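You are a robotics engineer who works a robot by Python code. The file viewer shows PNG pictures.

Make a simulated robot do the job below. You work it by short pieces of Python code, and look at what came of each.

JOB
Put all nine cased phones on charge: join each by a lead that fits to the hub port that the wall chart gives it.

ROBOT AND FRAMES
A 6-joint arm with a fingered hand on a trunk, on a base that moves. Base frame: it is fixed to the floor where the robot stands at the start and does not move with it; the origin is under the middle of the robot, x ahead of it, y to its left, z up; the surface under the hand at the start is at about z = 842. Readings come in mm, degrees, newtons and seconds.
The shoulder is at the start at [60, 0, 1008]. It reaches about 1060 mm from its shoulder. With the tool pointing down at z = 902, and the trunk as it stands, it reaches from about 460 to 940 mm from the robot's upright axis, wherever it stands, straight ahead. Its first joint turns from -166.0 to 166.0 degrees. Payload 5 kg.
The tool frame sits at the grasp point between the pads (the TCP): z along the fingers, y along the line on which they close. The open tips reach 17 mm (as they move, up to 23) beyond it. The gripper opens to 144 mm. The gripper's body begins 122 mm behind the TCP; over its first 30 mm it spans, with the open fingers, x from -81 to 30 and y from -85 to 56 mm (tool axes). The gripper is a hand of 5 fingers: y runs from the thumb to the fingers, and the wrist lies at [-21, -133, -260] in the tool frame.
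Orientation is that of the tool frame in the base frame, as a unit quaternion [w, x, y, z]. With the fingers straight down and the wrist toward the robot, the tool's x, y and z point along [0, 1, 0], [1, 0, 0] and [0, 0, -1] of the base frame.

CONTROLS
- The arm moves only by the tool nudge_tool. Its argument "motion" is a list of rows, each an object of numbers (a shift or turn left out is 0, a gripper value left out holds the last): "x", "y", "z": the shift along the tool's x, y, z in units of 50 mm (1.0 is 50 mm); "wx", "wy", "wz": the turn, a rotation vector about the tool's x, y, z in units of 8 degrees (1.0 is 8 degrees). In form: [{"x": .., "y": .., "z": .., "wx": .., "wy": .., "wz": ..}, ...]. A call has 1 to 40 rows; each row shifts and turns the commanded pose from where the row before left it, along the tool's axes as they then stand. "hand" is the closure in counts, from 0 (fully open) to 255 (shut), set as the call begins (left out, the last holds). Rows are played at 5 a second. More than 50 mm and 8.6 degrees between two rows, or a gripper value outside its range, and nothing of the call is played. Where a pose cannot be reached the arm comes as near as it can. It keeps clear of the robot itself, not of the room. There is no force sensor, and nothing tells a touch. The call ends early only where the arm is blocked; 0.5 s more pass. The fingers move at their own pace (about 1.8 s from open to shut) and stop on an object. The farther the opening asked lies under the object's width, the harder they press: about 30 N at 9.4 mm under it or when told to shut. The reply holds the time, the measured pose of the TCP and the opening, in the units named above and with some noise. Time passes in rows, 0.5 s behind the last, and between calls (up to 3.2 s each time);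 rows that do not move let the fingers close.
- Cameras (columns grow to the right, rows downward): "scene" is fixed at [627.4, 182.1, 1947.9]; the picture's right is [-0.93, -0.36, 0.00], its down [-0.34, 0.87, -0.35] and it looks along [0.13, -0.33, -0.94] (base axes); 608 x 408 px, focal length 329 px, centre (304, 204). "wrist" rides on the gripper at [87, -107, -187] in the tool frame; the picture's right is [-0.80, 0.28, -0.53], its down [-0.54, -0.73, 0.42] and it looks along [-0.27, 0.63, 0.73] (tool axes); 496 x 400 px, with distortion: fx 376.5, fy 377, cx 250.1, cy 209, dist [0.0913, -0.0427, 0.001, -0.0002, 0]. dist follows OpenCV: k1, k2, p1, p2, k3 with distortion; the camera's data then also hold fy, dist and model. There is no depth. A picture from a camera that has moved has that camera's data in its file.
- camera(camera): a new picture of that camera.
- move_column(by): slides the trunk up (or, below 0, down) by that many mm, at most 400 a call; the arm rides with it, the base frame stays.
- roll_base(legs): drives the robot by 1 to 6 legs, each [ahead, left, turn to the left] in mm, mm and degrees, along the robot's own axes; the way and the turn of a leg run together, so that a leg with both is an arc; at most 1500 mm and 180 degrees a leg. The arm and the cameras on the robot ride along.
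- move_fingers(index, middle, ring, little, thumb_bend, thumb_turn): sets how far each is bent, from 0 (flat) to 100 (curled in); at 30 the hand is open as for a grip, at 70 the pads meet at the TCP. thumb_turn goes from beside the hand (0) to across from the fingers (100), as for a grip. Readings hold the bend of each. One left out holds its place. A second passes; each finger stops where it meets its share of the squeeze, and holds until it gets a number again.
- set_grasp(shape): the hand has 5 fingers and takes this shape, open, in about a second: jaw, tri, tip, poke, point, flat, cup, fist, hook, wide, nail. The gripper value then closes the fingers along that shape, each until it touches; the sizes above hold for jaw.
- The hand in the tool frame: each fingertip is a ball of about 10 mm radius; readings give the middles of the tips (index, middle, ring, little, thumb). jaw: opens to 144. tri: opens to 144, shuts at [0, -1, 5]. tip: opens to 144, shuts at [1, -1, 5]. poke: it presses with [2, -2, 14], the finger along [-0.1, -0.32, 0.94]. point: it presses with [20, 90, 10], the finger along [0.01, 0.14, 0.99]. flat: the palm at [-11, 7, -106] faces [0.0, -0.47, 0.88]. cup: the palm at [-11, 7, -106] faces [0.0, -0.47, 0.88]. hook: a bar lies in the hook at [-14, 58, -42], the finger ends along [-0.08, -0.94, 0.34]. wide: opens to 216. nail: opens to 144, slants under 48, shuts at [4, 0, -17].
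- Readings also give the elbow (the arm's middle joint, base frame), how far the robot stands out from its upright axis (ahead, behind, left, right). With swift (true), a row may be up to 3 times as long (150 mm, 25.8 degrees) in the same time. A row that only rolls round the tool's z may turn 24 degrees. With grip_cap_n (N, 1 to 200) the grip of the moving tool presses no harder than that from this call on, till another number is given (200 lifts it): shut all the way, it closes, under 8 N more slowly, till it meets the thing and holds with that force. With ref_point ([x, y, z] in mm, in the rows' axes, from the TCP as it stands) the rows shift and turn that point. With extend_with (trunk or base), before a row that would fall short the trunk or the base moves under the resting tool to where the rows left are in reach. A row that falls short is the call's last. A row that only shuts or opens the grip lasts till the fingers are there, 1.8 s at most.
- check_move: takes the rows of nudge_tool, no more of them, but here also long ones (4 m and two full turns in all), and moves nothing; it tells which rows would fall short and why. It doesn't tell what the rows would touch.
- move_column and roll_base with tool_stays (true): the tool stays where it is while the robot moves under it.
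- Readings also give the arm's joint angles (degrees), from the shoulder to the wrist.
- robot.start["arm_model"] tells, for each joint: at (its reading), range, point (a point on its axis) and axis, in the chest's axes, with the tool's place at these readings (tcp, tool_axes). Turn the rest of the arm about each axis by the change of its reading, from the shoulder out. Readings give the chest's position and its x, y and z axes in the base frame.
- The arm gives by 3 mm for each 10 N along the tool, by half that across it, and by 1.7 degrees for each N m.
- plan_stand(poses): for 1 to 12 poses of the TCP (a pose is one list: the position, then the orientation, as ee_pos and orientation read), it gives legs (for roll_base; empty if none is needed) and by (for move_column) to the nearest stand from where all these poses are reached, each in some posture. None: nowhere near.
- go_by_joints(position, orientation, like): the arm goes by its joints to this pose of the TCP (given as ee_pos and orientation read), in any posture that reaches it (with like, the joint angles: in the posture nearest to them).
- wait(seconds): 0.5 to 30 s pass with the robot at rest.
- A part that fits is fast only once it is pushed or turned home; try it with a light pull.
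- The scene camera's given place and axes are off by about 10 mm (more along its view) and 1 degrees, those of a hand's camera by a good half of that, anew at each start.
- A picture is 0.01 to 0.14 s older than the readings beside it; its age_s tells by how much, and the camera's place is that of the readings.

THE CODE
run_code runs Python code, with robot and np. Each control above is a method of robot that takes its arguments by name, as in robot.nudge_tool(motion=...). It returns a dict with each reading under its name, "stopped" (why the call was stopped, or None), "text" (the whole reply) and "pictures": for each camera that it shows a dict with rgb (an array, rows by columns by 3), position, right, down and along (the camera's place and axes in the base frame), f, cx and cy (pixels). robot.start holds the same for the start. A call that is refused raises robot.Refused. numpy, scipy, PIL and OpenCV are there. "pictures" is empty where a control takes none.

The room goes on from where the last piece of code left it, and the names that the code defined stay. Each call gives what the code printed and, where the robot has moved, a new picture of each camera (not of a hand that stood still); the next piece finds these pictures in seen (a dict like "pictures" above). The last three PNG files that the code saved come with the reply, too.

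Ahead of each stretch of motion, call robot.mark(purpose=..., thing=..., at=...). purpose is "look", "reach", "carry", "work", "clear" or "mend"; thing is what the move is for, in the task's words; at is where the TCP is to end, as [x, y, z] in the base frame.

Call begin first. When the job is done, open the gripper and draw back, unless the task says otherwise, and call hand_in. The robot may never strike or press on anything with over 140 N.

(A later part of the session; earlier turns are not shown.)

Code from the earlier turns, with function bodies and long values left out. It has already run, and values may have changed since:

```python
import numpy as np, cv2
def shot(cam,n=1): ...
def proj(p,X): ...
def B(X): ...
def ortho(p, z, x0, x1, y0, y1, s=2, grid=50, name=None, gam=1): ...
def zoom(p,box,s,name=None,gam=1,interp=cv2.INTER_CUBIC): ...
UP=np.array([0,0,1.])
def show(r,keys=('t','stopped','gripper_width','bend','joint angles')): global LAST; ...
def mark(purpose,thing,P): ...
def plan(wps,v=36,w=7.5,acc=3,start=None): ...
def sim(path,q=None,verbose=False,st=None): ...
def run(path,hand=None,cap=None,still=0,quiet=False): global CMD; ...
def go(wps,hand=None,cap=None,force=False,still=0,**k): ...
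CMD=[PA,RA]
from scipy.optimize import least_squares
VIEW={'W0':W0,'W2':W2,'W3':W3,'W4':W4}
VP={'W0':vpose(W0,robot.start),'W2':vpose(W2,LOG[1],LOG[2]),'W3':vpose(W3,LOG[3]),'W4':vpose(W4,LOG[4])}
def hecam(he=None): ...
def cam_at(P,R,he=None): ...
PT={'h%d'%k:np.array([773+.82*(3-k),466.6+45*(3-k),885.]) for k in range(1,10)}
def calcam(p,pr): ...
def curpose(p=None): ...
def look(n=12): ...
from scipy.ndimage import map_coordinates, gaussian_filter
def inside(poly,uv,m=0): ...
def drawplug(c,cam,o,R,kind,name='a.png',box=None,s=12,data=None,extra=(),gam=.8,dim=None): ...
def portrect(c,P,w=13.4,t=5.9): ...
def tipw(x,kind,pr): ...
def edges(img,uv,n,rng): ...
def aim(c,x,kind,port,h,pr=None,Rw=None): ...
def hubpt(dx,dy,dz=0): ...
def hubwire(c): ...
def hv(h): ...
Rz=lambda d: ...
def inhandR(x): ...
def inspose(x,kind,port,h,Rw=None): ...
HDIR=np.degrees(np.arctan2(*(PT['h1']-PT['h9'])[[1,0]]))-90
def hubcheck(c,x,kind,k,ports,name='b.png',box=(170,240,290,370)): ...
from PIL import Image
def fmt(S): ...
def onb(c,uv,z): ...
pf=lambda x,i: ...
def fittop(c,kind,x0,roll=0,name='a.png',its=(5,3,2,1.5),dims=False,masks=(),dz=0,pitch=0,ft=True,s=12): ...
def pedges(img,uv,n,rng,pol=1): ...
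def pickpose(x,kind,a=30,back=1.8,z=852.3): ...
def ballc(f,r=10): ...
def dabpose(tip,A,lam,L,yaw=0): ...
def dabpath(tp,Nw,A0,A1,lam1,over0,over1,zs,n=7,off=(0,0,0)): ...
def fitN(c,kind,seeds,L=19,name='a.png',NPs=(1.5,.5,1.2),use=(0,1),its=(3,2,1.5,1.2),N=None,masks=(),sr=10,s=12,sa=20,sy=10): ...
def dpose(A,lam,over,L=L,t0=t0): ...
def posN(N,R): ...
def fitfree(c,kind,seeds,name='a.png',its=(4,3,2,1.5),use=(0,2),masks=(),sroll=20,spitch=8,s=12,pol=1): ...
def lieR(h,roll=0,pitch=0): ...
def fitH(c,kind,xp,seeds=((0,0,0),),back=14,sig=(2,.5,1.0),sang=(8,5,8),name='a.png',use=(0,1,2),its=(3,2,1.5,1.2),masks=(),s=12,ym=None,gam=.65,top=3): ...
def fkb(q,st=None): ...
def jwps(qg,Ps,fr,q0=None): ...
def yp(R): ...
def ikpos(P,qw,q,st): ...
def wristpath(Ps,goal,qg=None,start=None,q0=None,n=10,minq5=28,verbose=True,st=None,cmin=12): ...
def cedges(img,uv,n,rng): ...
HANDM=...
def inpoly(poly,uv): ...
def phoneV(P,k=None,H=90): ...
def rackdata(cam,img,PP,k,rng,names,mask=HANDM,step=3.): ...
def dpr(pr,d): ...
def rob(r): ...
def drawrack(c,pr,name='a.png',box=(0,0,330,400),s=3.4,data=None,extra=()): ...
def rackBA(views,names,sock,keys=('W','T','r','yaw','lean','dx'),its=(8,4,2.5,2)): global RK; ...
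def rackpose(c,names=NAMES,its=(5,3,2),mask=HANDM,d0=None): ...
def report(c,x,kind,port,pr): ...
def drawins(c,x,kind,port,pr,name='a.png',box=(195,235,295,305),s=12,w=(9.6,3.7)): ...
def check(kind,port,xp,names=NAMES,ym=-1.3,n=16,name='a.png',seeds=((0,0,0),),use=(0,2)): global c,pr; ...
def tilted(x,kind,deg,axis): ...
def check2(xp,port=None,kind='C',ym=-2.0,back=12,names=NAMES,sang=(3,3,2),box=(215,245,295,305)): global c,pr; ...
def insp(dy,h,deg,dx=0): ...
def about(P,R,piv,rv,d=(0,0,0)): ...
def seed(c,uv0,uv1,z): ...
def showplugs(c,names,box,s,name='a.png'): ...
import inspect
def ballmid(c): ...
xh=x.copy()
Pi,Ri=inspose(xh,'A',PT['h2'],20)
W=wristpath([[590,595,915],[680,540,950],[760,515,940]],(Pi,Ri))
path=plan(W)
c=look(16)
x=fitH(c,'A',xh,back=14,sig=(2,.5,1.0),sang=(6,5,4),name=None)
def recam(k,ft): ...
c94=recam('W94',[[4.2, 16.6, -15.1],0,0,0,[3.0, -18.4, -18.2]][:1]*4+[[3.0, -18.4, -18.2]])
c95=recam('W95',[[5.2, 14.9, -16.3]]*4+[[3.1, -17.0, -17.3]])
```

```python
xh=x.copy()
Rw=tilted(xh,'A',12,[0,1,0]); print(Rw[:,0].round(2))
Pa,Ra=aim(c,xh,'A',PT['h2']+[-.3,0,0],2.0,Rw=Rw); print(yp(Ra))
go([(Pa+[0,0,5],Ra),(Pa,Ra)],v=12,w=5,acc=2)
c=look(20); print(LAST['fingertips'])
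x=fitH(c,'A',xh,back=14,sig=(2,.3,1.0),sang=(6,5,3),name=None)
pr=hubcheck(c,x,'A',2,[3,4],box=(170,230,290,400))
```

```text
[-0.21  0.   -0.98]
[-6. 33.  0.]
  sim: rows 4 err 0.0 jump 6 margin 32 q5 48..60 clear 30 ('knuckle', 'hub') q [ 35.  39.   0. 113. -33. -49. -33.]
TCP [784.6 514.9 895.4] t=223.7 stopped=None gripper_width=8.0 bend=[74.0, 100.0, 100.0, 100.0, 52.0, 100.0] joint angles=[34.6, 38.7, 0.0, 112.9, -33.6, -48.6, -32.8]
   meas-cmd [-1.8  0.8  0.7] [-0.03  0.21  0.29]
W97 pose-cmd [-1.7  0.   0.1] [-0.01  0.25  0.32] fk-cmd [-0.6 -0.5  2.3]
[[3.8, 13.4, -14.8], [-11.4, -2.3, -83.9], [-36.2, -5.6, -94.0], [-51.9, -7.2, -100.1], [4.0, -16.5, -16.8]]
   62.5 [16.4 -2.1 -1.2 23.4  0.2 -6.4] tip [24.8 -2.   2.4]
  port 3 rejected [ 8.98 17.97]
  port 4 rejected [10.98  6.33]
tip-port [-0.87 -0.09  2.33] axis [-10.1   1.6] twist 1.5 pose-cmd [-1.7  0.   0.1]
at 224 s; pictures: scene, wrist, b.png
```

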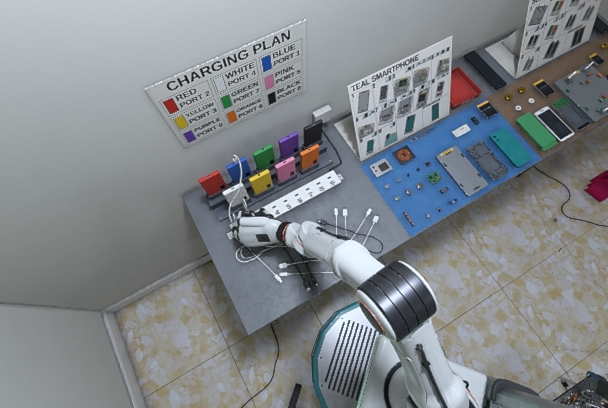

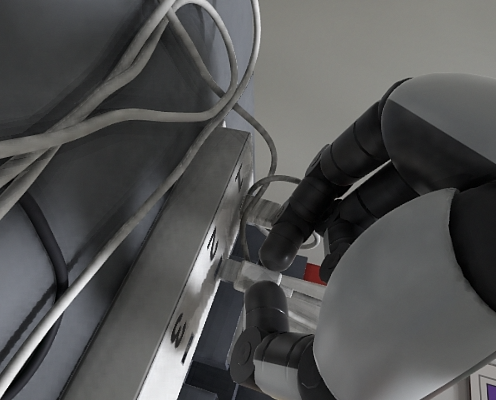

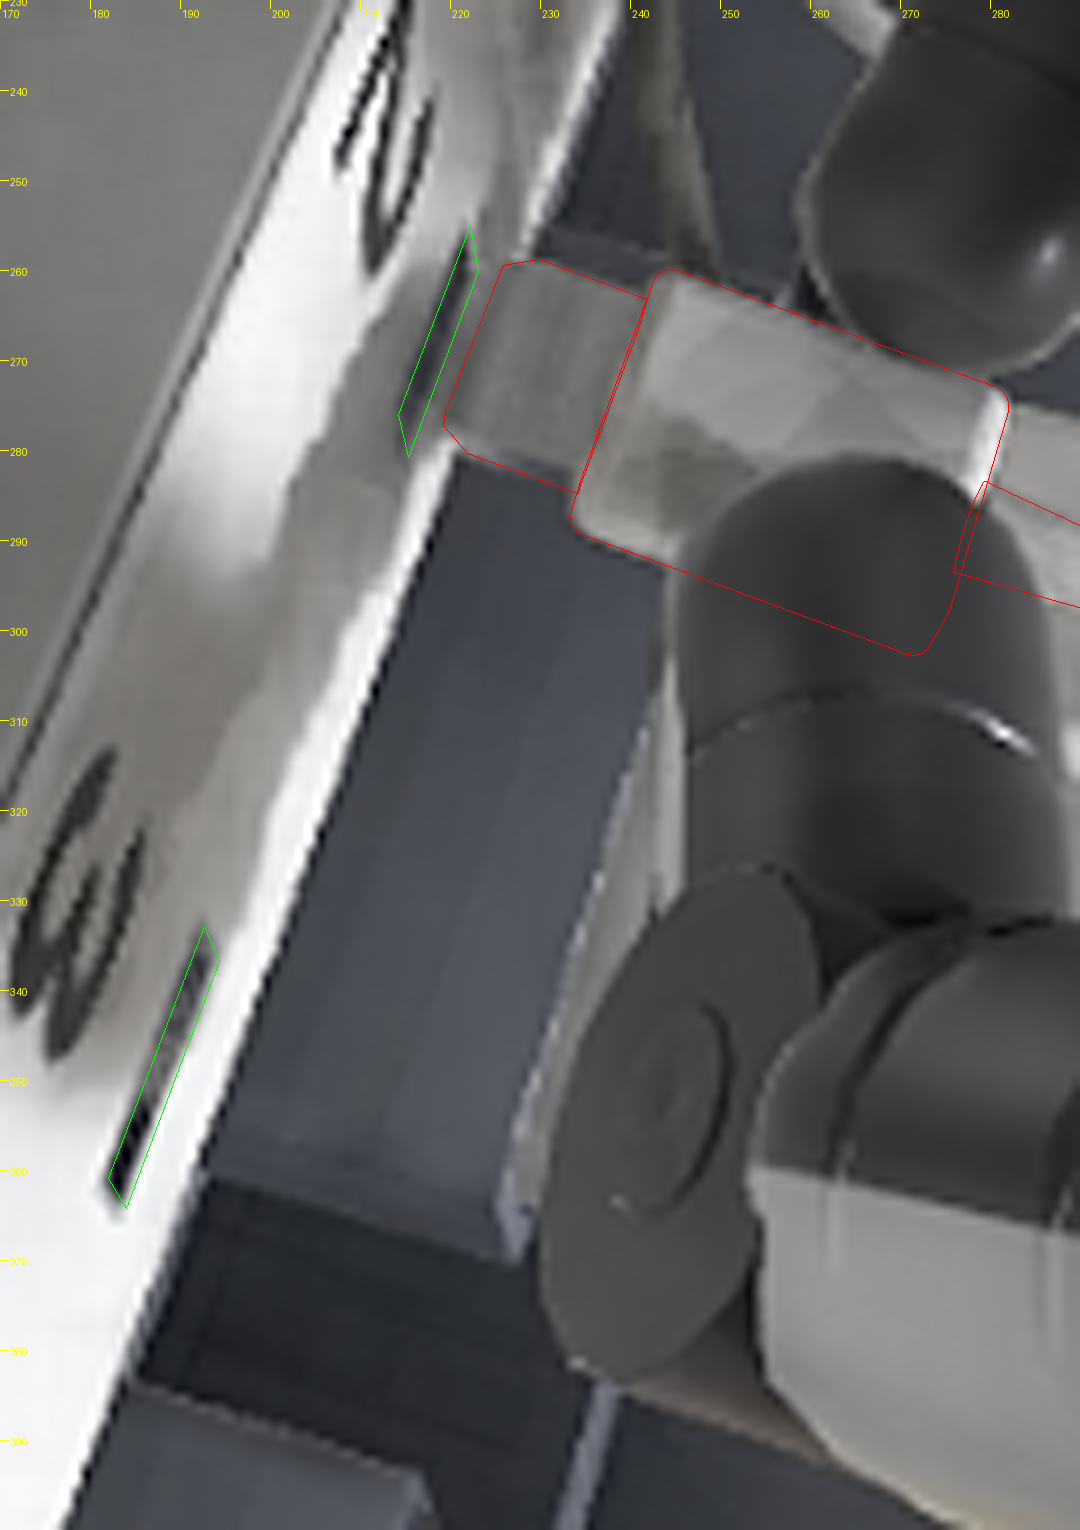

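```python
xh=x.copy()
Pa,Ra=CMD[0]+[1.1,-.6,-1.6],CMD[1]
run([(Pa,Ra)],still=1)
c=look(20); print(LAST['fingertips'])
x=fitH(c,'A',xh,back=14,sig=(2,.3,1.0),sang=(6,5,3),name=None)
pr=hubcheck(c,x,'A',2,[3],box=(170,230,290,400))
```

```text
TCP [786.6 514.1 894.5] t=224.2 stopped=None gripper_width=7.8 bend=[74.0, 100.0, 100.0, 100.0, 52.0, 100.0] joint angles=[34.7, 39.0, 0.0, 112.6, -33.8, -48.8, -32.6]
   meas-cmd [-0.8  0.5  1.4] [0.09 0.14 0.37]
W98 pose-cmd [-0.7  0.2  1.5] [0.03 0.2  0.35] fk-cmd [-0.4  0.   2.9]
[[3.8, 13.4, -14.8], [-11.4, -2.3, -83.9], [-36.2, -5.6, -94.0], [-51.9, -7.2, -100.1], [4.0, -16.5, -16.8]]
   63.4 [16.2 -2.2 -1.  24.5  0.3 -8.7] tip [24.6 -2.1  2.8]
  port 3 rejected [12.69 17.46]
tip-port [ 1.7  -0.64  2.05] axis [-8.9  1.6] twist 3.8 pose-cmd [-0.7  0.2  1.5]
at 224 s; pictures: scene, wrist, b.png
```

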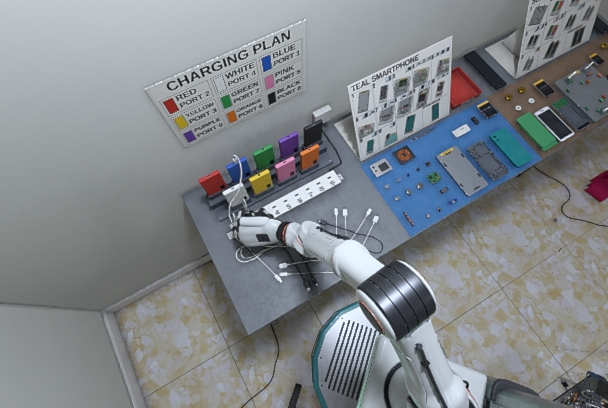

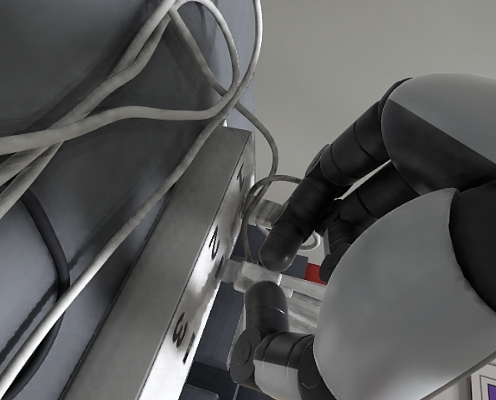

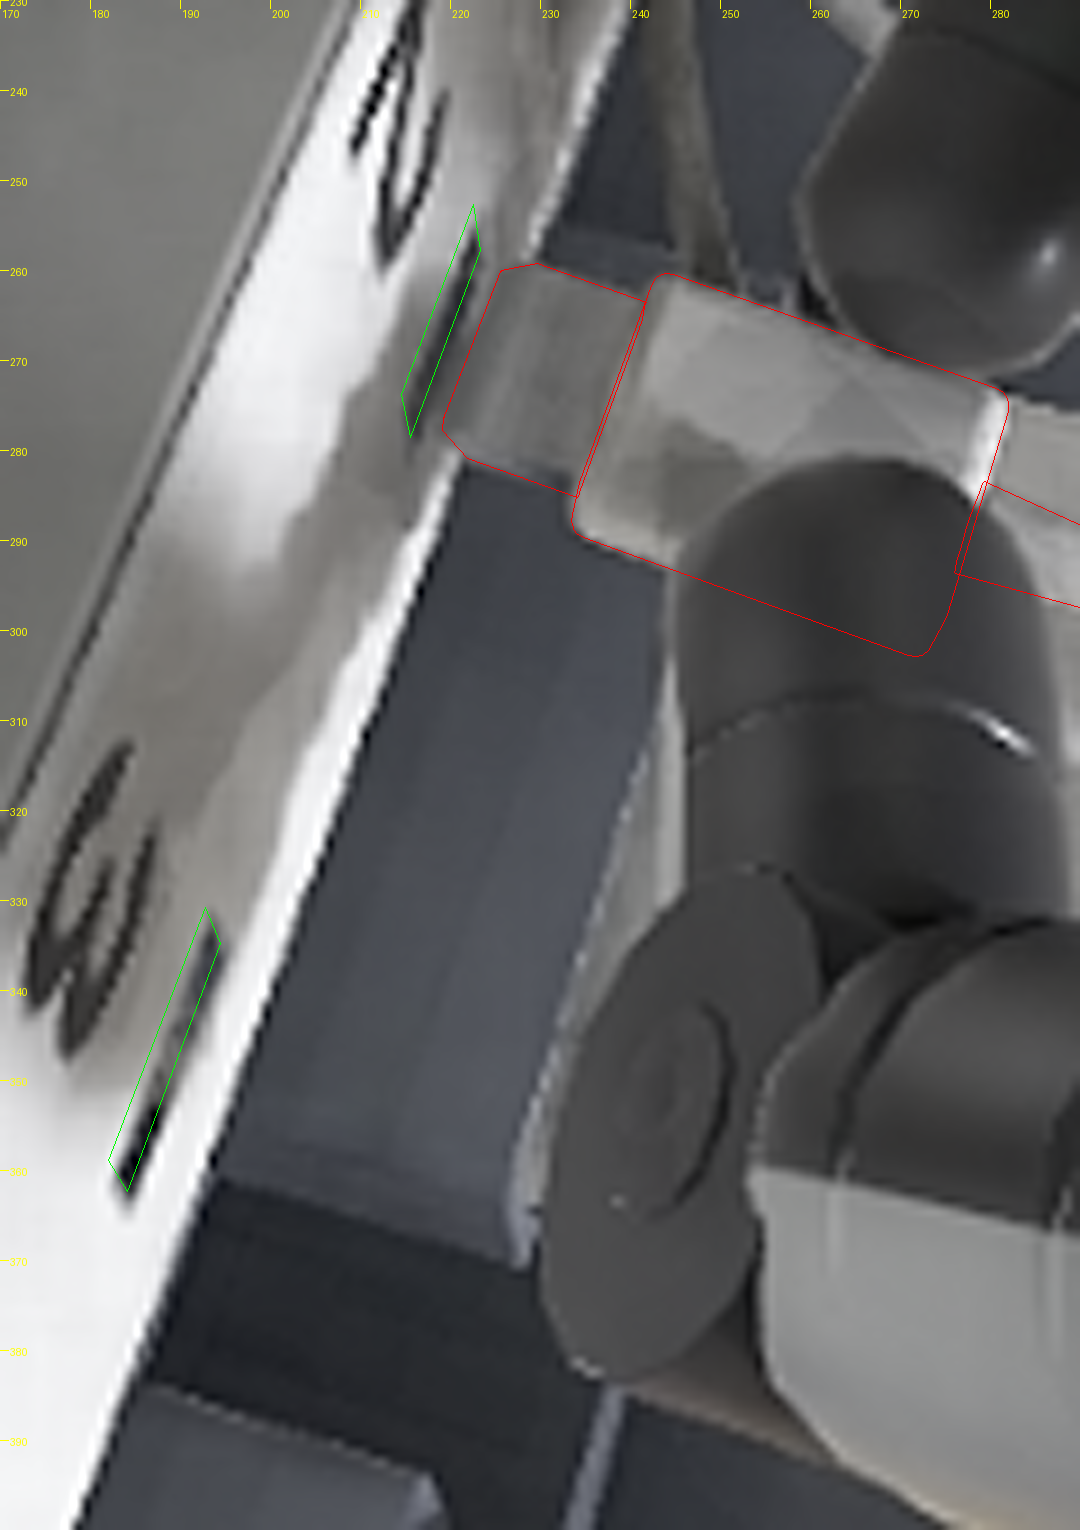

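```python
xh=x.copy()
mark('work','hub plug of the lead for the red phone',CMD[0]+[0,0,-11])
tip=tipw(xh,'A',CMD)
P1,R1=about(CMD[0],CMD[1],tip,[0,0,0],d=[-.3,0,-2.2])
P2,R2=about(CMD[0],CMD[1],tip,[0,-3,-1.5],d=[-.5,0,-4.2])
run([(P1,R1),(P2,R2)],still=1)
c=look(20); print(LAST['fingertips'])
x=fitH(c,'A',xh,back=14,sig=(2,.3,1.0),sang=(6,5,3),name=None,use=(0,2))
pr=hubcheck(c,x,'A',2,[3],box=(170,230,290,400))
```

```text
TCP [783.6 514.9 892.2] t=225.2 stopped=None gripper_width=7.8 bend=[74.0, 100.0, 100.0, 100.0, 52.0, 100.0] joint angles=[34.0, 39.9, 0.0, 114.4, -26.0, -53.1, -37.6]
   meas-cmd [-2.2  1.7  2.7] [0.65 0.4  0.46]
W99 pose-cmd [-2.   0.8  2.3] [0.58 0.42 0.47] fk-cmd [-1.2  1.2  4.3]
[[4.0, 13.2, -15.4], [-11.4, -2.3, -83.9], [-36.2, -5.6, -94.0], [-51.9, -7.2, -100.1], [4.0, -16.5, -16.8]]
   49.2 [15.5 -1.4  0.  29.6  3.6 -8.5] tip [23.5 -0.8  4.6]
  port 3 rejected [ 6.59 17.22]
tip-port [ 2.11  1.21 -1.28] axis [-0.7  5. ] twist 2.3 pose-cmd [-2.   0.8  2.3]
at 225 s; pictures: scene, wrist, b.png
```

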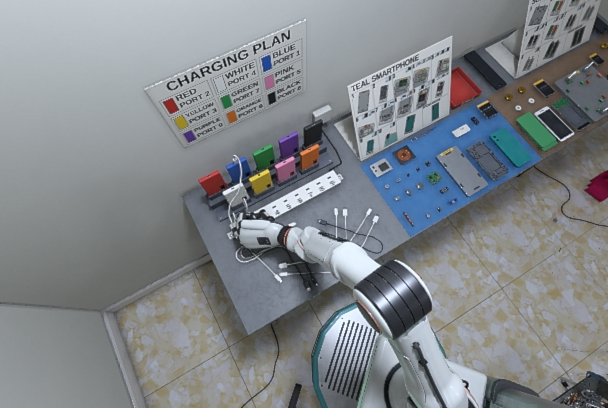

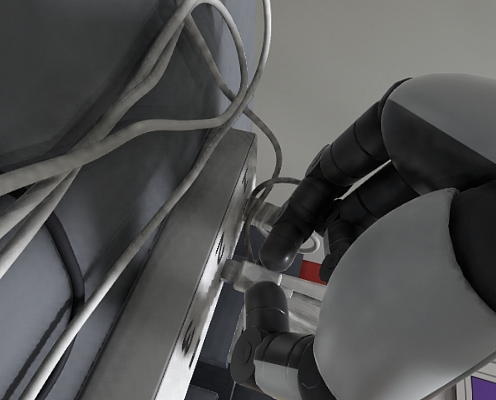

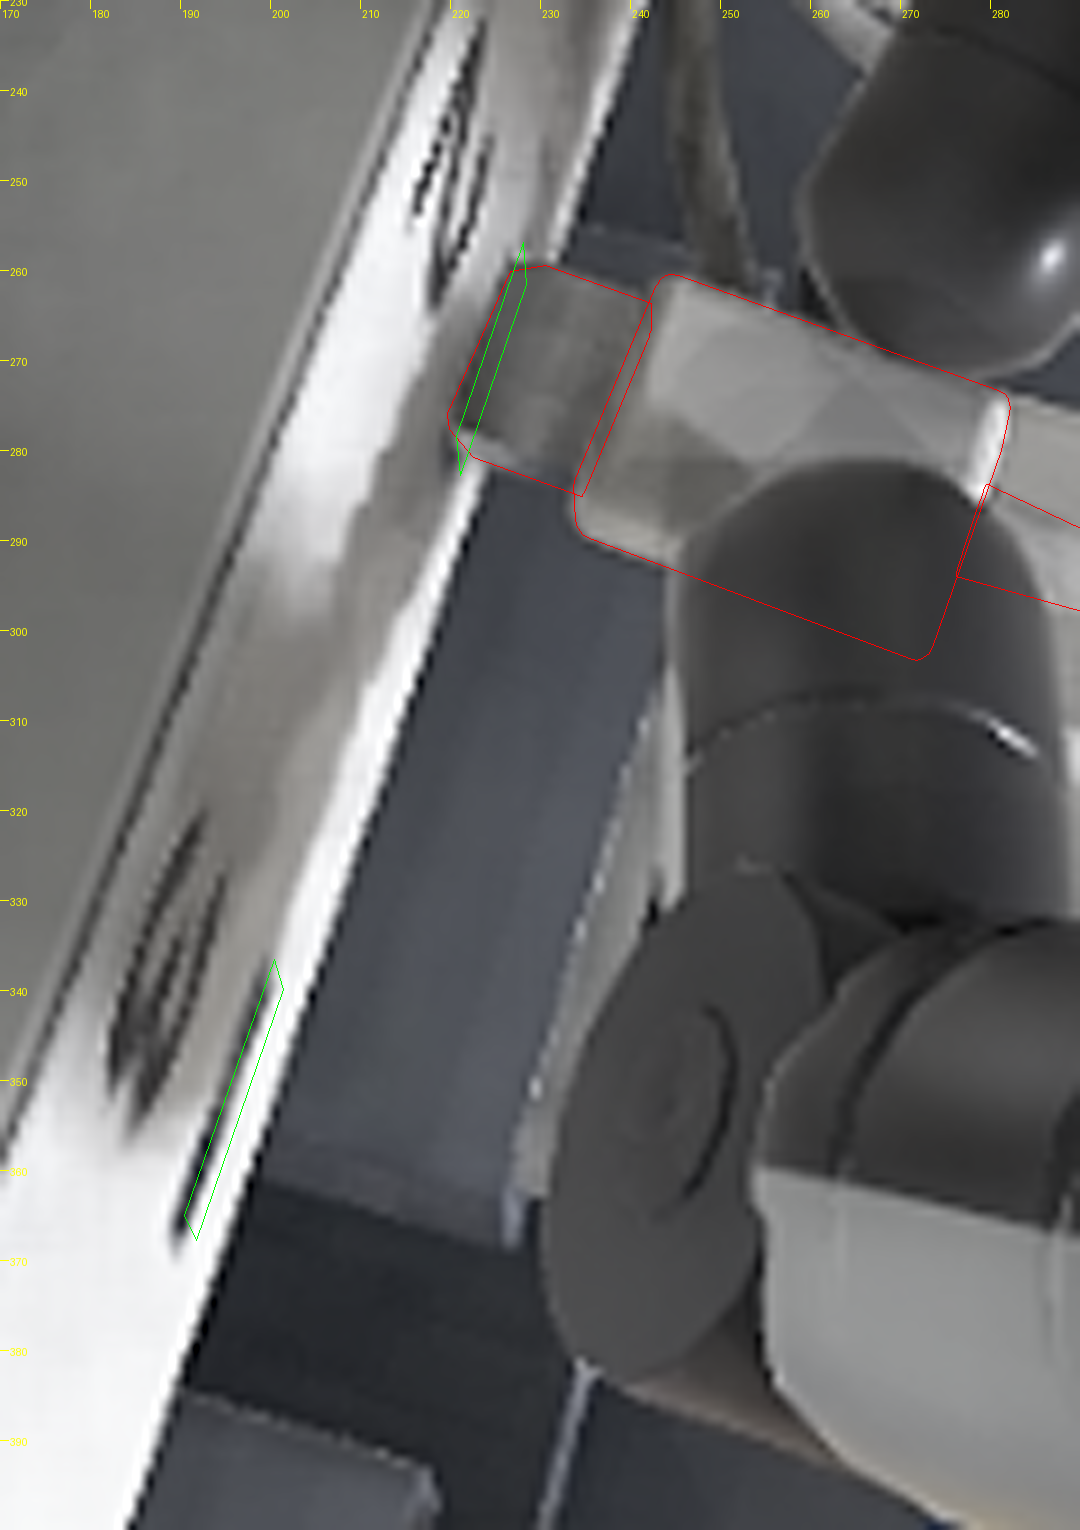

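```python
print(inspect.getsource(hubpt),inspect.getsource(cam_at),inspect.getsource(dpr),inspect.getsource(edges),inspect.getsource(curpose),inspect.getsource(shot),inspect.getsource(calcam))
for k in VIEW:
    if k not in VP: continue
    try: cc=calcam(VIEW[k],VP[k])
    except Exception as e: print(k,e); continue
    vis=[]
    for j in range(1,10):
        p=B(PT['h%d'%j]); uv=proj(cc,p)
        if 5<uv[0]<490 and 5<uv[1]<395 and not inside(HANDM[0] if isinstance(HANDM,list) else HANDM,uv[None])[0]:
            v=cc['position']-p; vis.append((j,int(np.linalg.norm(v)),int(np.degrees(np.arcsin(v[2]/np.linalg.norm(v))))))
    if vis: print(k,vis)
```

```text
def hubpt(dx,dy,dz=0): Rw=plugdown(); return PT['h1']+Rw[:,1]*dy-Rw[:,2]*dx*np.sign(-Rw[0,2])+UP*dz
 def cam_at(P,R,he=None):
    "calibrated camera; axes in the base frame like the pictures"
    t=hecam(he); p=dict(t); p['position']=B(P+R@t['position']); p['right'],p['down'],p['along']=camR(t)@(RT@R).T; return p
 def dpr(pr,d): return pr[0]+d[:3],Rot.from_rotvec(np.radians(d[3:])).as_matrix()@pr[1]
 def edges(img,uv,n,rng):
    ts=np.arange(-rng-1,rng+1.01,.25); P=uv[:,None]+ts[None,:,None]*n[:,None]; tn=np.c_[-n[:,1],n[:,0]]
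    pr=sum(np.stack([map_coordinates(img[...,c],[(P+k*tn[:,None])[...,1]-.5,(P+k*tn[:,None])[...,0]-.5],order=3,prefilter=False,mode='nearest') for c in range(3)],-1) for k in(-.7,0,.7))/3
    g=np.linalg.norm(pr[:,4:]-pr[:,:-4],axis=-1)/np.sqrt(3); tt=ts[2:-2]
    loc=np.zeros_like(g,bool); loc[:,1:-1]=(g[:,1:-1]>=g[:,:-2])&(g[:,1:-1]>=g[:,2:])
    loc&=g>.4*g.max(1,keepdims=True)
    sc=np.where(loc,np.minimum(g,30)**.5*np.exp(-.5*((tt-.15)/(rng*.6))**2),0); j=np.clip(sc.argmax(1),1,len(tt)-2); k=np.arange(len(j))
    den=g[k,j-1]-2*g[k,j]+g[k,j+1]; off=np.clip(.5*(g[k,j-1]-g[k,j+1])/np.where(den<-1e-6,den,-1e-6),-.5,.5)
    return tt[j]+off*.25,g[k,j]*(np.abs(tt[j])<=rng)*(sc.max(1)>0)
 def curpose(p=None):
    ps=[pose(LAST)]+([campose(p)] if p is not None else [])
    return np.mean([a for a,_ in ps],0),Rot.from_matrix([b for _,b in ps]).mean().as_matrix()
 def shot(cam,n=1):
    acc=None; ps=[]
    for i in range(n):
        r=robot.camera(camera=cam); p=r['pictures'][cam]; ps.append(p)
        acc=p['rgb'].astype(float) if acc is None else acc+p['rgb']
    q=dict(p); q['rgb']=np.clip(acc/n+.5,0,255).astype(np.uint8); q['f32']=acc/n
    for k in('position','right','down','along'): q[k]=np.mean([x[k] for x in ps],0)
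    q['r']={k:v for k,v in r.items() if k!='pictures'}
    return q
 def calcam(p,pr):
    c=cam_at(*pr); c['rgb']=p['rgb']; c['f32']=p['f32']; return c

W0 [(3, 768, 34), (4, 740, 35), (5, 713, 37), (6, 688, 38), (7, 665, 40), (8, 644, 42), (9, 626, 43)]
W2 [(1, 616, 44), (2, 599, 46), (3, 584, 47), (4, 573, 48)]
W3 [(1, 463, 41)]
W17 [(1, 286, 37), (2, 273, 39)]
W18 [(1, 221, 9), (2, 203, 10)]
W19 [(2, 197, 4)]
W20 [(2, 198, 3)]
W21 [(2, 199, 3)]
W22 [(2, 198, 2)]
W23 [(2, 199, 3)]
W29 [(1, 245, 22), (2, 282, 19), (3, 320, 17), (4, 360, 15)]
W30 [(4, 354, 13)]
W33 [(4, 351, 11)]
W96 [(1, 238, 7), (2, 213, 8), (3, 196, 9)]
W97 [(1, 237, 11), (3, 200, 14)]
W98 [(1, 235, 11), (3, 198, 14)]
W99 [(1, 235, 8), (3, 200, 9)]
at 225 s; pictures: none, as the robot has not moved
```

```python
ims=[]
for k in('W17','W29','W2','W97','W99'):
    cc=calcam(VIEW[k],VP[k]); im=ortho(cc,870.55,725,800,400,600,s=5,grid=25,gam=.8); ims.append(im)
M=Image.new('RGB',(ims[0].width,sum(i.height for i in ims)))
for i,im in enumerate(ims): M.paste(im,(0,i*ims[0].height))
M.save('a.png')
zoom(c,(100,100,300,400),4,'b.png',gam=.7)
```

```text
at 225 s; pictures: a.png, b.png
```

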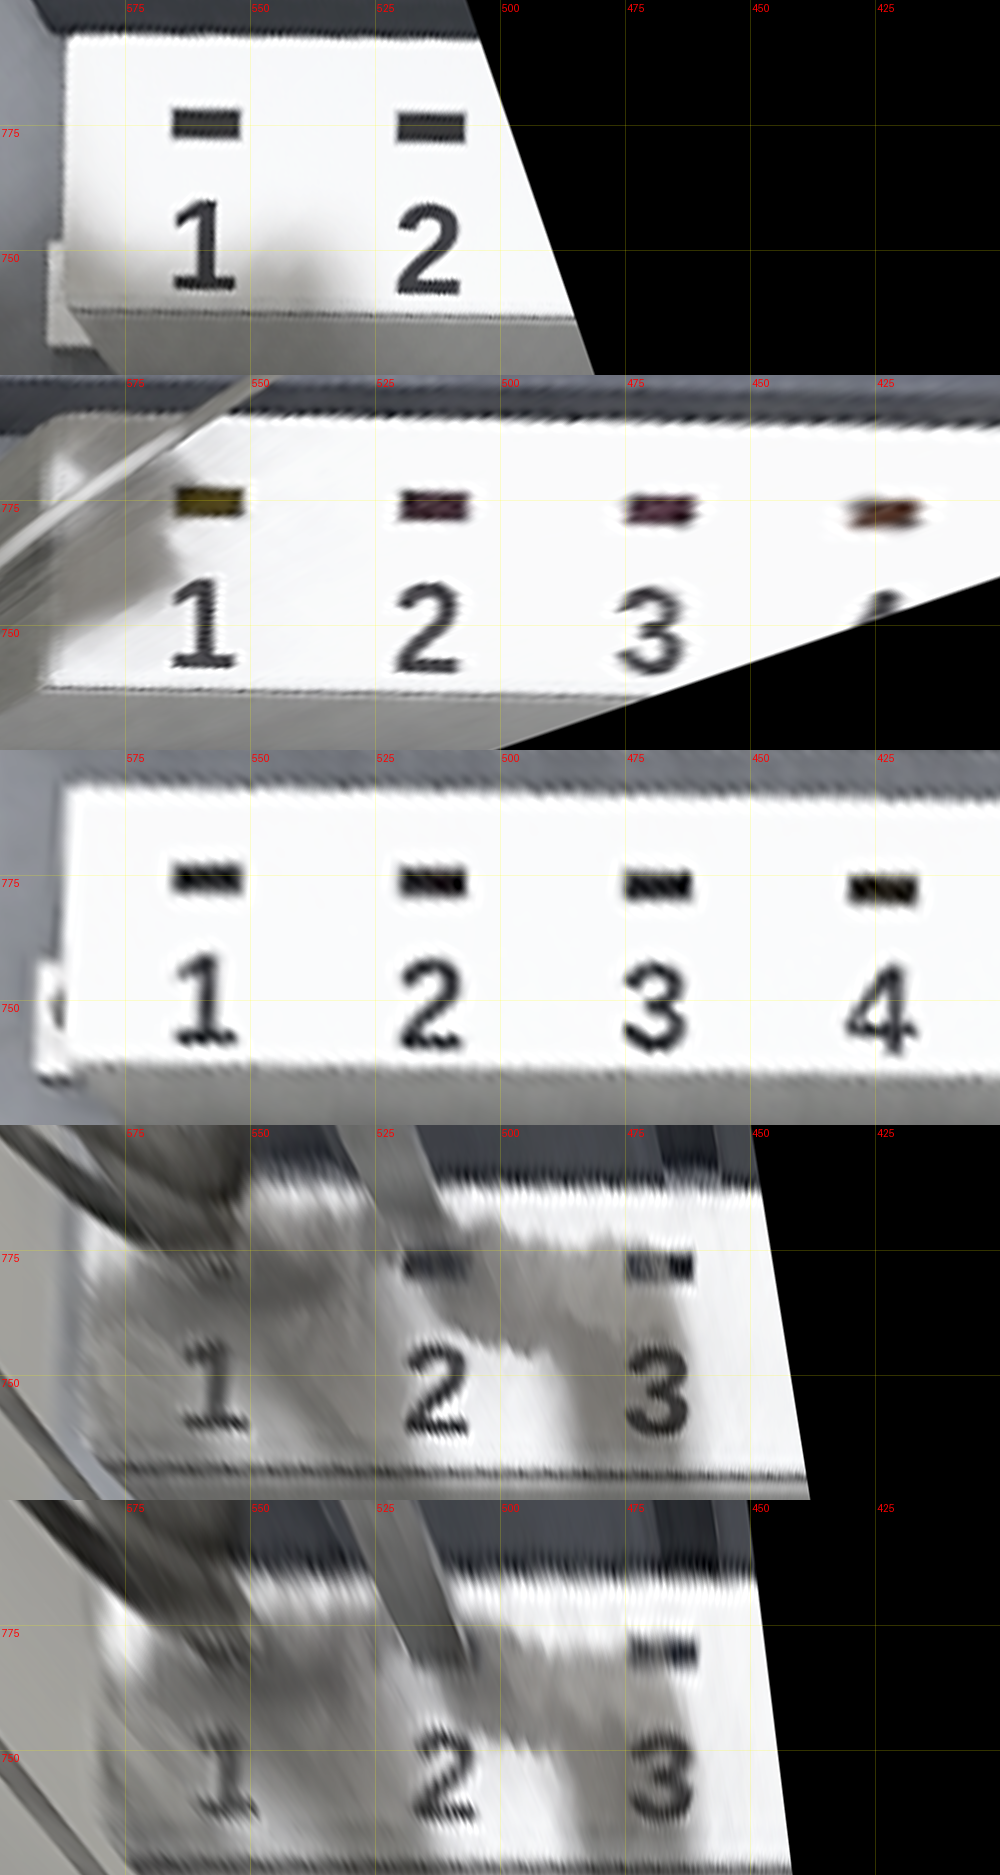

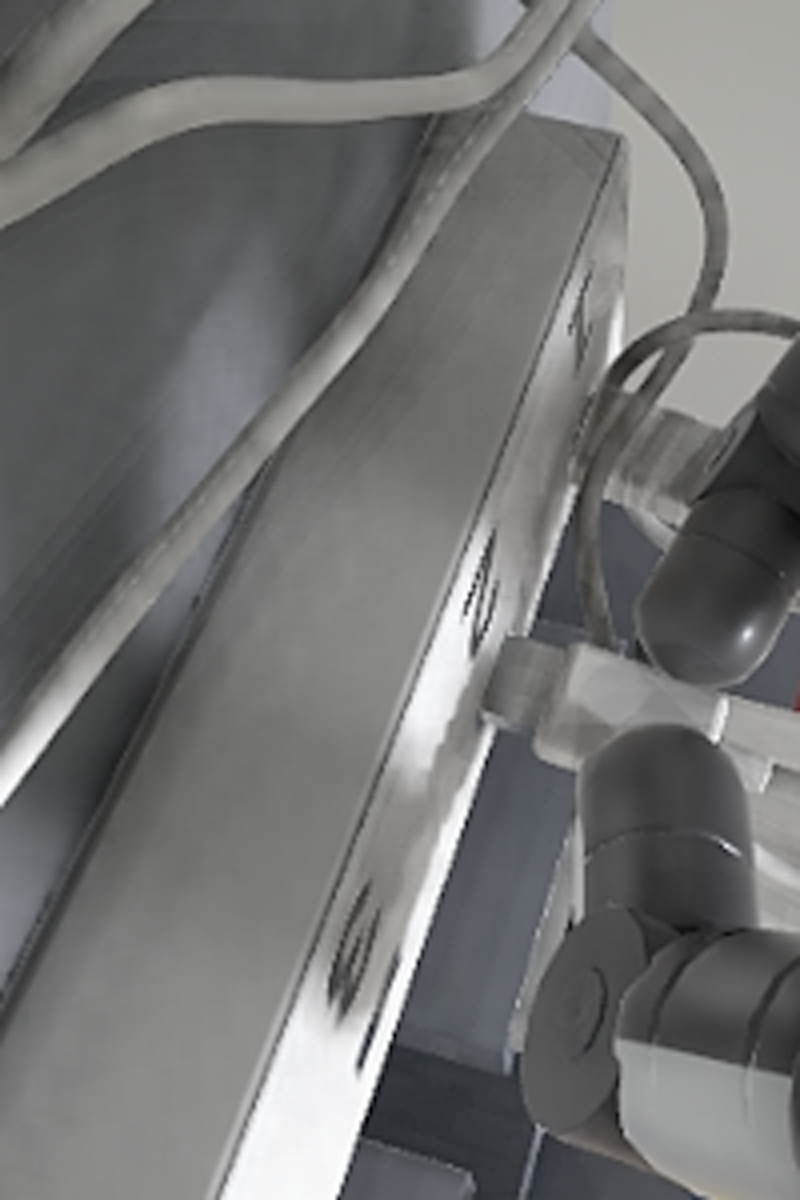

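```python
import glob
print(glob.glob('/usr/share/fonts/**/*.ttf',recursive=True)[:20])
print(HANDM if not isinstance(HANDM,np.ndarray) else HANDM.tolist())
HX=hv(HDIR); HY=hv(HDIR+90)
def hubpatch(cc,j,s=5,xr=(-40,10),yr=(-14,14),z=0):
    xs=np.arange(xr[1],xr[0]-1e-6,-1/s); ys=np.arange(yr[1],yr[0]-1e-6,-1/s); Y,X=np.meshgrid(ys,xs)
    W=PT['h%d'%j]+X[...,None]*HX+Y[...,None]*HY+UP*z; uv=proj(cc,B(W))
    g=map_coordinates(cc['f32'].mean(2),[uv[...,1]-.5,uv[...,0]-.5],order=3,mode='constant',cval=0)
    return g,X,Y
rows=[]
for k in('W17','W29','W2','W0','W1'):
    if k not in VP: continue
    cc=calcam(VIEW[k],VP[k]); rows.append(np.hstack([hubpatch(cc,j)[0] for j in range(1,10)]))
Image.fromarray(np.clip(np.vstack(rows),0,255).astype(np.uint8)).save('a.png')
```

```text
[]
[[500.0, 66.0], [396.0, 70.0], [376.0, 98.0], [308.0, 156.0], [266.0, 212.0], [249.0, 250.0], [210.0, 250.0], [210.0, 288.0], [240.0, 298.0], [240.0, 322.0], [228.0, 345.0], [232.0, 378.0], [298.0, 404.0], [500.0, 404.0]]
at 225 s; pictures: a.png
```

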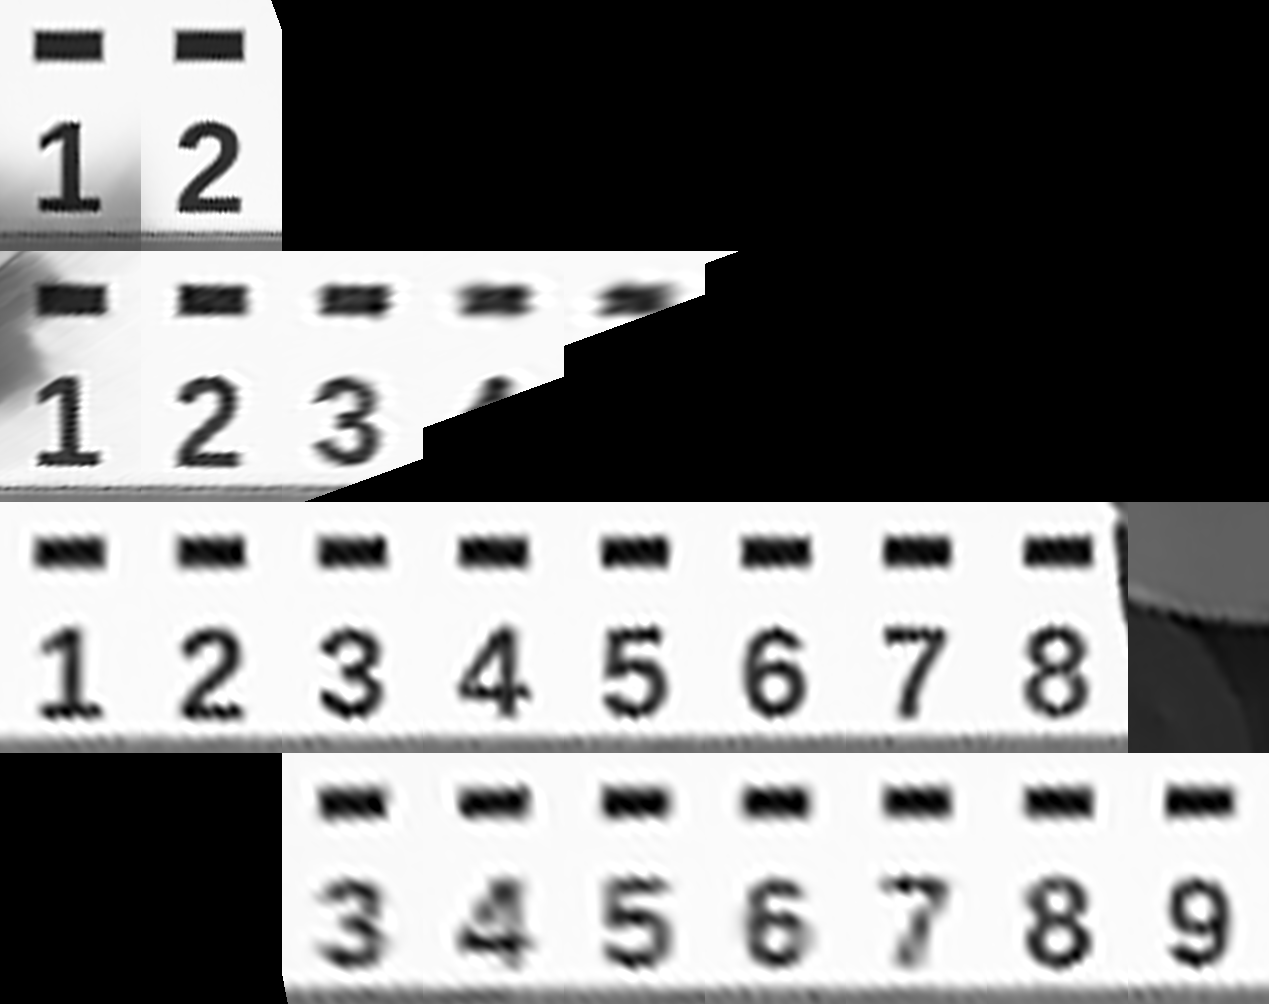

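```python
from scipy.ndimage import grey_closing, shift as ndshift
from scipy.optimize import minimize
TPL={}
for j in range(1,10):
    k='W17' if j<=2 else 'W2' if j<=8 else 'W0'; cc=calcam(VIEW[k],VP[k])
    g,X,Y=hubpatch(cc,j,xr=(-6,6),yr=(-11,11)); m=np.clip((np.percentile(g,85)-g)/(np.percentile(g,85)-g.min())-.15,0,.7); off=np.array([(m*X).sum(),(m*Y).sum()])/m.sum()
    g,X,Y=hubpatch(cc,j,xr=(-35.5+off[0],-12.5+off[0]),yr=(-10+off[1],10+off[1]),z=-.3)
    bg=grey_closing(gaussian_filter(g,2),size=(31,31)) if j==1 else np.percentile(g,80)
    d=np.clip(1-g/bg-.06,0,None); TPL[j]=np.clip(d/np.percentile(d,95),0,1); print(j,off.round(2),d.shape,end=';')
def hubdark(cam,j,kind,uv):
    z=PT['h%d'%j][2]-(.3 if kind=='d' else 0); W=onb(cam,uv.reshape(-1,2),z)-PT['h%d'%j]; X=W@HX; Y=W@HY
    if kind=='d': v=map_coordinates(TPL[j],[(-12.5-X)*5,(10-Y)*5],order=1,cval=0)
    else: v=((np.abs(X)<2.95)&(np.abs(Y)<6.7))*1.
    return v.reshape(uv.shape[:-1])
def hubpose(c,skip=(),sp=.9,sr=.06,its=2,verbose=True,d0=None,name=None):
    g=c['f32'].mean(2); dark=1-g/np.maximum(grey_closing(g,size=(9,9)),1); d=np.zeros(6) if d0 is None else np.array(d0,float)
    for it in range(its):
        cam=cam_at(*dpr(c['pr'],d)); obs=[]
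        for j in range(1,10):
            for kind,cx,hx,hy,z in(('d',-24,10.5,8,-.3),('p',0,3,6.7,0)):
                if kind+str(j) in skip: continue
                C=PT['h%d'%j]+HX*cx+UP*z; q=proj(cam,B(np.array([C+HX*a*hx+HY*b*hy for a,b in((1,1),(1,-1),(-1,-1),(-1,1))])))
                if q.min()<3 or q[:,0].max()>492 or q[:,1].max()>397 or inside(HANDM,q).any(): continue
                lo=np.maximum(np.floor(q.min(0))-7,0).astype(int); hi=np.minimum(np.ceil(q.max(0))+7,[496,400]).astype(int)
                U,V=np.meshgrid(np.arange(lo[0],hi[0],.25)+.125,np.arange(lo[1],hi[1],.25)+.125)
                Tm=gaussian_filter(hubdark(cam,j,kind,np.stack([U,V],-1)),2.4)
                u,v=np.meshgrid(np.arange(lo[0],hi[0])+.5,np.arange(lo[1],hi[1])+.5); I=dark[lo[1]:hi[1],lo[0]:hi[0]]
                near=inside(q,np.stack([u,v],-1).reshape(-1,2),4 if it==0 else 2.5).reshape(u.shape); uu,vv,Iv=u[near],v[near],I[near]
                def ncc(s):
                    t=map_coordinates(Tm,[(vv-s[1]-lo[1])*4-.5,(uu-s[0]-lo[0])*4-.5],order=1); t=t-t.mean(); i=Iv-Iv.mean(); return -(t@i)/np.sqrt((t@t)*(i@i)+1e-12)
                r_=3 if it==0 else 1; s0=min([(a,b) for a in np.arange(-r_,r_+.1,.5) for b in np.arange(-r_,r_+.1,.5)],key=ncc)
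                r=minimize(ncc,s0,method='Nelder-Mead',options=dict(xatol=.01,fatol=1e-5,initial_simplex=np.array(s0)+np.array([[0,0],[.3,0],[0,.3]])))
                if -r.fun>.6:
                    h=.5; H=np.array([[ncc(r.x+a+b)-ncc(r.x+a-b)-ncc(r.x-a+b)+ncc(r.x-a-b) for b in np.eye(2)*h] for a in np.eye(2)*h])/(4*h*h)
                    w,E=np.linalg.eigh(H); sg=np.sqrt((.1 if kind=='d' else .15)**2+(1+r.fun)*(.03 if kind=='d' else .12)/np.maximum(w,1e-4))
                    obs.append((kind+str(j),C,proj(cam,B(C))+r.x,(E/sg).T,-r.fun))
        def f(d):
            cm=cam_at(*dpr(c['pr'],d)); return np.r_[d[:3]/sp,d[3:]/sr,np.ravel([rob(Wt@(proj(cm,B(C))-uv)) for _,C,uv,Wt,_ in obs])]
        s=least_squares(f,d,method='lm'); d=s.x
    sd=np.sqrt(np.diag(np.linalg.pinv(s.jac.T@s.jac))); cm=cam_at(*dpr(c['pr'],d))
    if verbose: print('  hub pose',d.round(2),'+-',sd[:3].round(2),[(n,round(q_,2),(uv-proj(cm,B(C))).round(1).tolist()) for n,C,uv,_,q_ in obs])
    return dpr(c['pr'],d)
print(); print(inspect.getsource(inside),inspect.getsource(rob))
for k in('W96','W97','W98','W99'):
    cc=calcam(VIEW[k],VP[k]); cc['pr']=VP[k]; pr=hubpose(cc,skip=('p1',)+(('p2',) if k=='W99' else ())); print(k,pr[0].round(2))
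```

```text
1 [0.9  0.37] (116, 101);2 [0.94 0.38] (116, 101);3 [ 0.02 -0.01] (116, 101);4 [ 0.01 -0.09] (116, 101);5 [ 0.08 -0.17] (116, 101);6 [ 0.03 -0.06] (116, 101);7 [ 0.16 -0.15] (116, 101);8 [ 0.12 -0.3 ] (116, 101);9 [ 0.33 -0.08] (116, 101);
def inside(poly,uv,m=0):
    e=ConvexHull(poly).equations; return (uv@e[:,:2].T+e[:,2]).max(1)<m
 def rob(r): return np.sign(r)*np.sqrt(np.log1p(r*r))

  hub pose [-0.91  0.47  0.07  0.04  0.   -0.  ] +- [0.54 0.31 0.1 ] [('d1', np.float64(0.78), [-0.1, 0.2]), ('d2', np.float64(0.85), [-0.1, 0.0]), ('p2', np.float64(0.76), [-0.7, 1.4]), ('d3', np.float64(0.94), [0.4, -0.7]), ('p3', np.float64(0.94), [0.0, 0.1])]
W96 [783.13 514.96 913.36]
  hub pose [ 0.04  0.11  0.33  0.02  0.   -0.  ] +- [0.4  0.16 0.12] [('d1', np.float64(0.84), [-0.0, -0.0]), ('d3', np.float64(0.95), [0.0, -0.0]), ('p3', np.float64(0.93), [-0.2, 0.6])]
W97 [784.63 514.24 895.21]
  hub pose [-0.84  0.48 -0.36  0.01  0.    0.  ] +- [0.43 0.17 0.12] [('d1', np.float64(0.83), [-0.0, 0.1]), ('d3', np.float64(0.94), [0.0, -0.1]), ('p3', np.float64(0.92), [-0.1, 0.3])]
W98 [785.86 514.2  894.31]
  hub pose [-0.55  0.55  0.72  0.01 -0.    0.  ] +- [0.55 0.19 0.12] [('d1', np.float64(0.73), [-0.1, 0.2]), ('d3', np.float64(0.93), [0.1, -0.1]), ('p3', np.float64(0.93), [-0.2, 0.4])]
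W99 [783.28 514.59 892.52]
at 225 s; pictures: none, as the robot has not moved
```

```python
def inhand_mask(q): return np.array([cv2.pointPolygonTest(HANDM.astype(np.float32),(float(a),float(b)),False)>0 for a,b in q])
_inside=inside
def inside(poly,uv,m=0):
    if poly is HANDM and m==0 and len(uv)==4: return inhand_mask(uv)
    return _inside(poly,uv,m)
def hcheck(c,xp,k,kind='A',skip=(),ym=None,back=14,sig=(2,.3,1.),sang=(6,5,3),use=(0,1,2),box=(195,240,305,320),name='b.png',seeds=((0,0,0),)):
    pr=hubpose(c,skip=tuple(skip)+tuple('p%d'%j for j in FULL)+('p%d'%k,),verbose=True); cam=cam_at(*pr); port=PT['h%d'%k]
    m=[proj(cam,B(np.array([port+HX*a*5+HY*b*9+UP*z for a in(-1,1) for b in(-1,1) for z in(-12,.4)])))]
    x=fitH(c,kind,xp,back=back,sig=sig,sang=sang,ym=ym,use=use,masks=m,name=None,top=1,seeds=seeds); e=report(c,x,kind,port,pr)
    if name: drawplug(c,hecam(),x[:3],inhandR(x),kind,name,box=box,s=10,extra=[portrect(cam,port)],gam=.65)
    return x,pr,e
FULL=[1]
x,pr,e=hcheck(c,xh,2); print(report(c,xh,'A',PT['h2'],pr))
```

```text
hub pose [-0.55  0.55  0.72  0.01 -0.    0.  ] +- [0.55 0.19 0.12] [('d1', np.float64(0.73), [-0.1, 0.2]), ('d3', np.float64(0.93), [0.1, -0.1]), ('p3', np.float64(0.93), [-0.2, 0.4])]
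   58.5 [16.  -1.9 -0.8 26.   1.9 -9.5] tip [24.3 -1.6  3.2]
tip-port [-0.05  1.21 -0.55] lean [-4.4  3.8] twist 3.2 pose-cmd [-2.5  1.4  3. ]
tip-port [-0.66  0.73 -0.63] lean [-6.1  2.3] twist 2.5 pose-cmd [-2.5  1.4  3. ]
[-0.66  0.73 -0.63]
at 225 s; pictures: b.png
```

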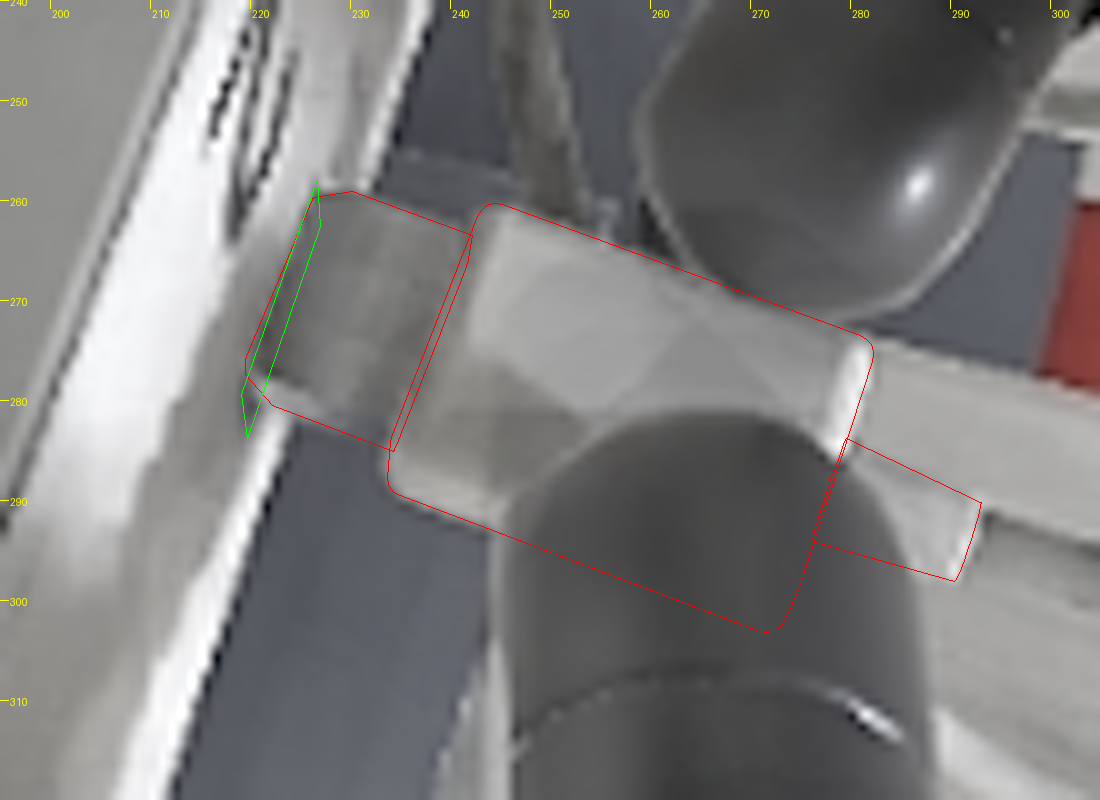

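```python
xh=np.array([16.1,-2.0,-0.9,25.3,1.1,-9.0])
Rw=Rz(3)@tilted(xh,'A',-6,[0,1,0])
Pa,Ra=inspose(xh,'A',PT['h2'],0.2,Rw); Pa=Pa-[-.1,.6,.4]
print(Pa,yp(Ra),CMD[0],yp(CMD[1]),(Pa+Ra@np.array([87,-107,-187.])))
mark('work','hub plug of the lead for the red phone',Pa)
go([(Pa+[0,0,.8],Ra)],v=10,w=4,acc=2)
run([(Pa,Ra)],still=1)
c=look(20); print(LAST['fingertips'])
x,pr,e=hcheck(c,xh,2)
```

```text
[779.14 514.1  894.39] [-7. 19. -0.] [785.78 513.22 889.5 ] [-8. 30.  1.] [562.3  433.01 874.52]
  sim: rows 4 err 0.0 jump 5 margin 29 q5 55..68 clear 5 ('cam', 'table') q [ 33.  43.   0. 118. -11. -68. -50.]
TCP [779.5 513.8 892.8] t=226.5 stopped=None gripper_width=7.1 bend=[74.0, 100.0, 100.0, 100.0, 52.0, 100.0] joint angles=[33.1, 43.4, 0.0, 117.9, -11.6, -68.0, -49.7]
   meas-cmd [ 0.4 -0.3 -2.4] [0.07 0.16 0.3 ]
TCP [779.  515.9 893.2] t=227.0 stopped=None gripper_width=7.5 bend=[74.0, 100.0, 100.0, 100.0, 52.0, 100.0] joint angles=[33.0, 43.6, 0.0, 117.7, -11.6, -68.0, -49.8]
   meas-cmd [-0.2  1.8 -1.2] [0.09 0.1  0.26]
W100 pose-cmd [ 0.4  0.8 -1. ] [0.06 0.11 0.28] fk-cmd [-0.4  0.6 -0.2]
[[4.4, 13.8, -15.1], [-11.4, -2.3, -83.9], [-36.2, -5.6, -94.0], [-51.9, -7.2, -100.1], [3.9, -16.6, -17.1]]
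  hub pose [0. 0. 0. 0. 0. 0.] +- [0.9 0.9 0.9] []
   73.5 [ 15.7  -2.   -0.9  25.5   1.6 -10.5] tip [24.  -1.8  3.1]
tip-port [ 0.69  0.24 -0.86] lean [6.2 0.9] twist 4.8 pose-cmd [ 0.4  0.8 -1. ]
at 227 s; pictures: scene, wrist, b.png
```

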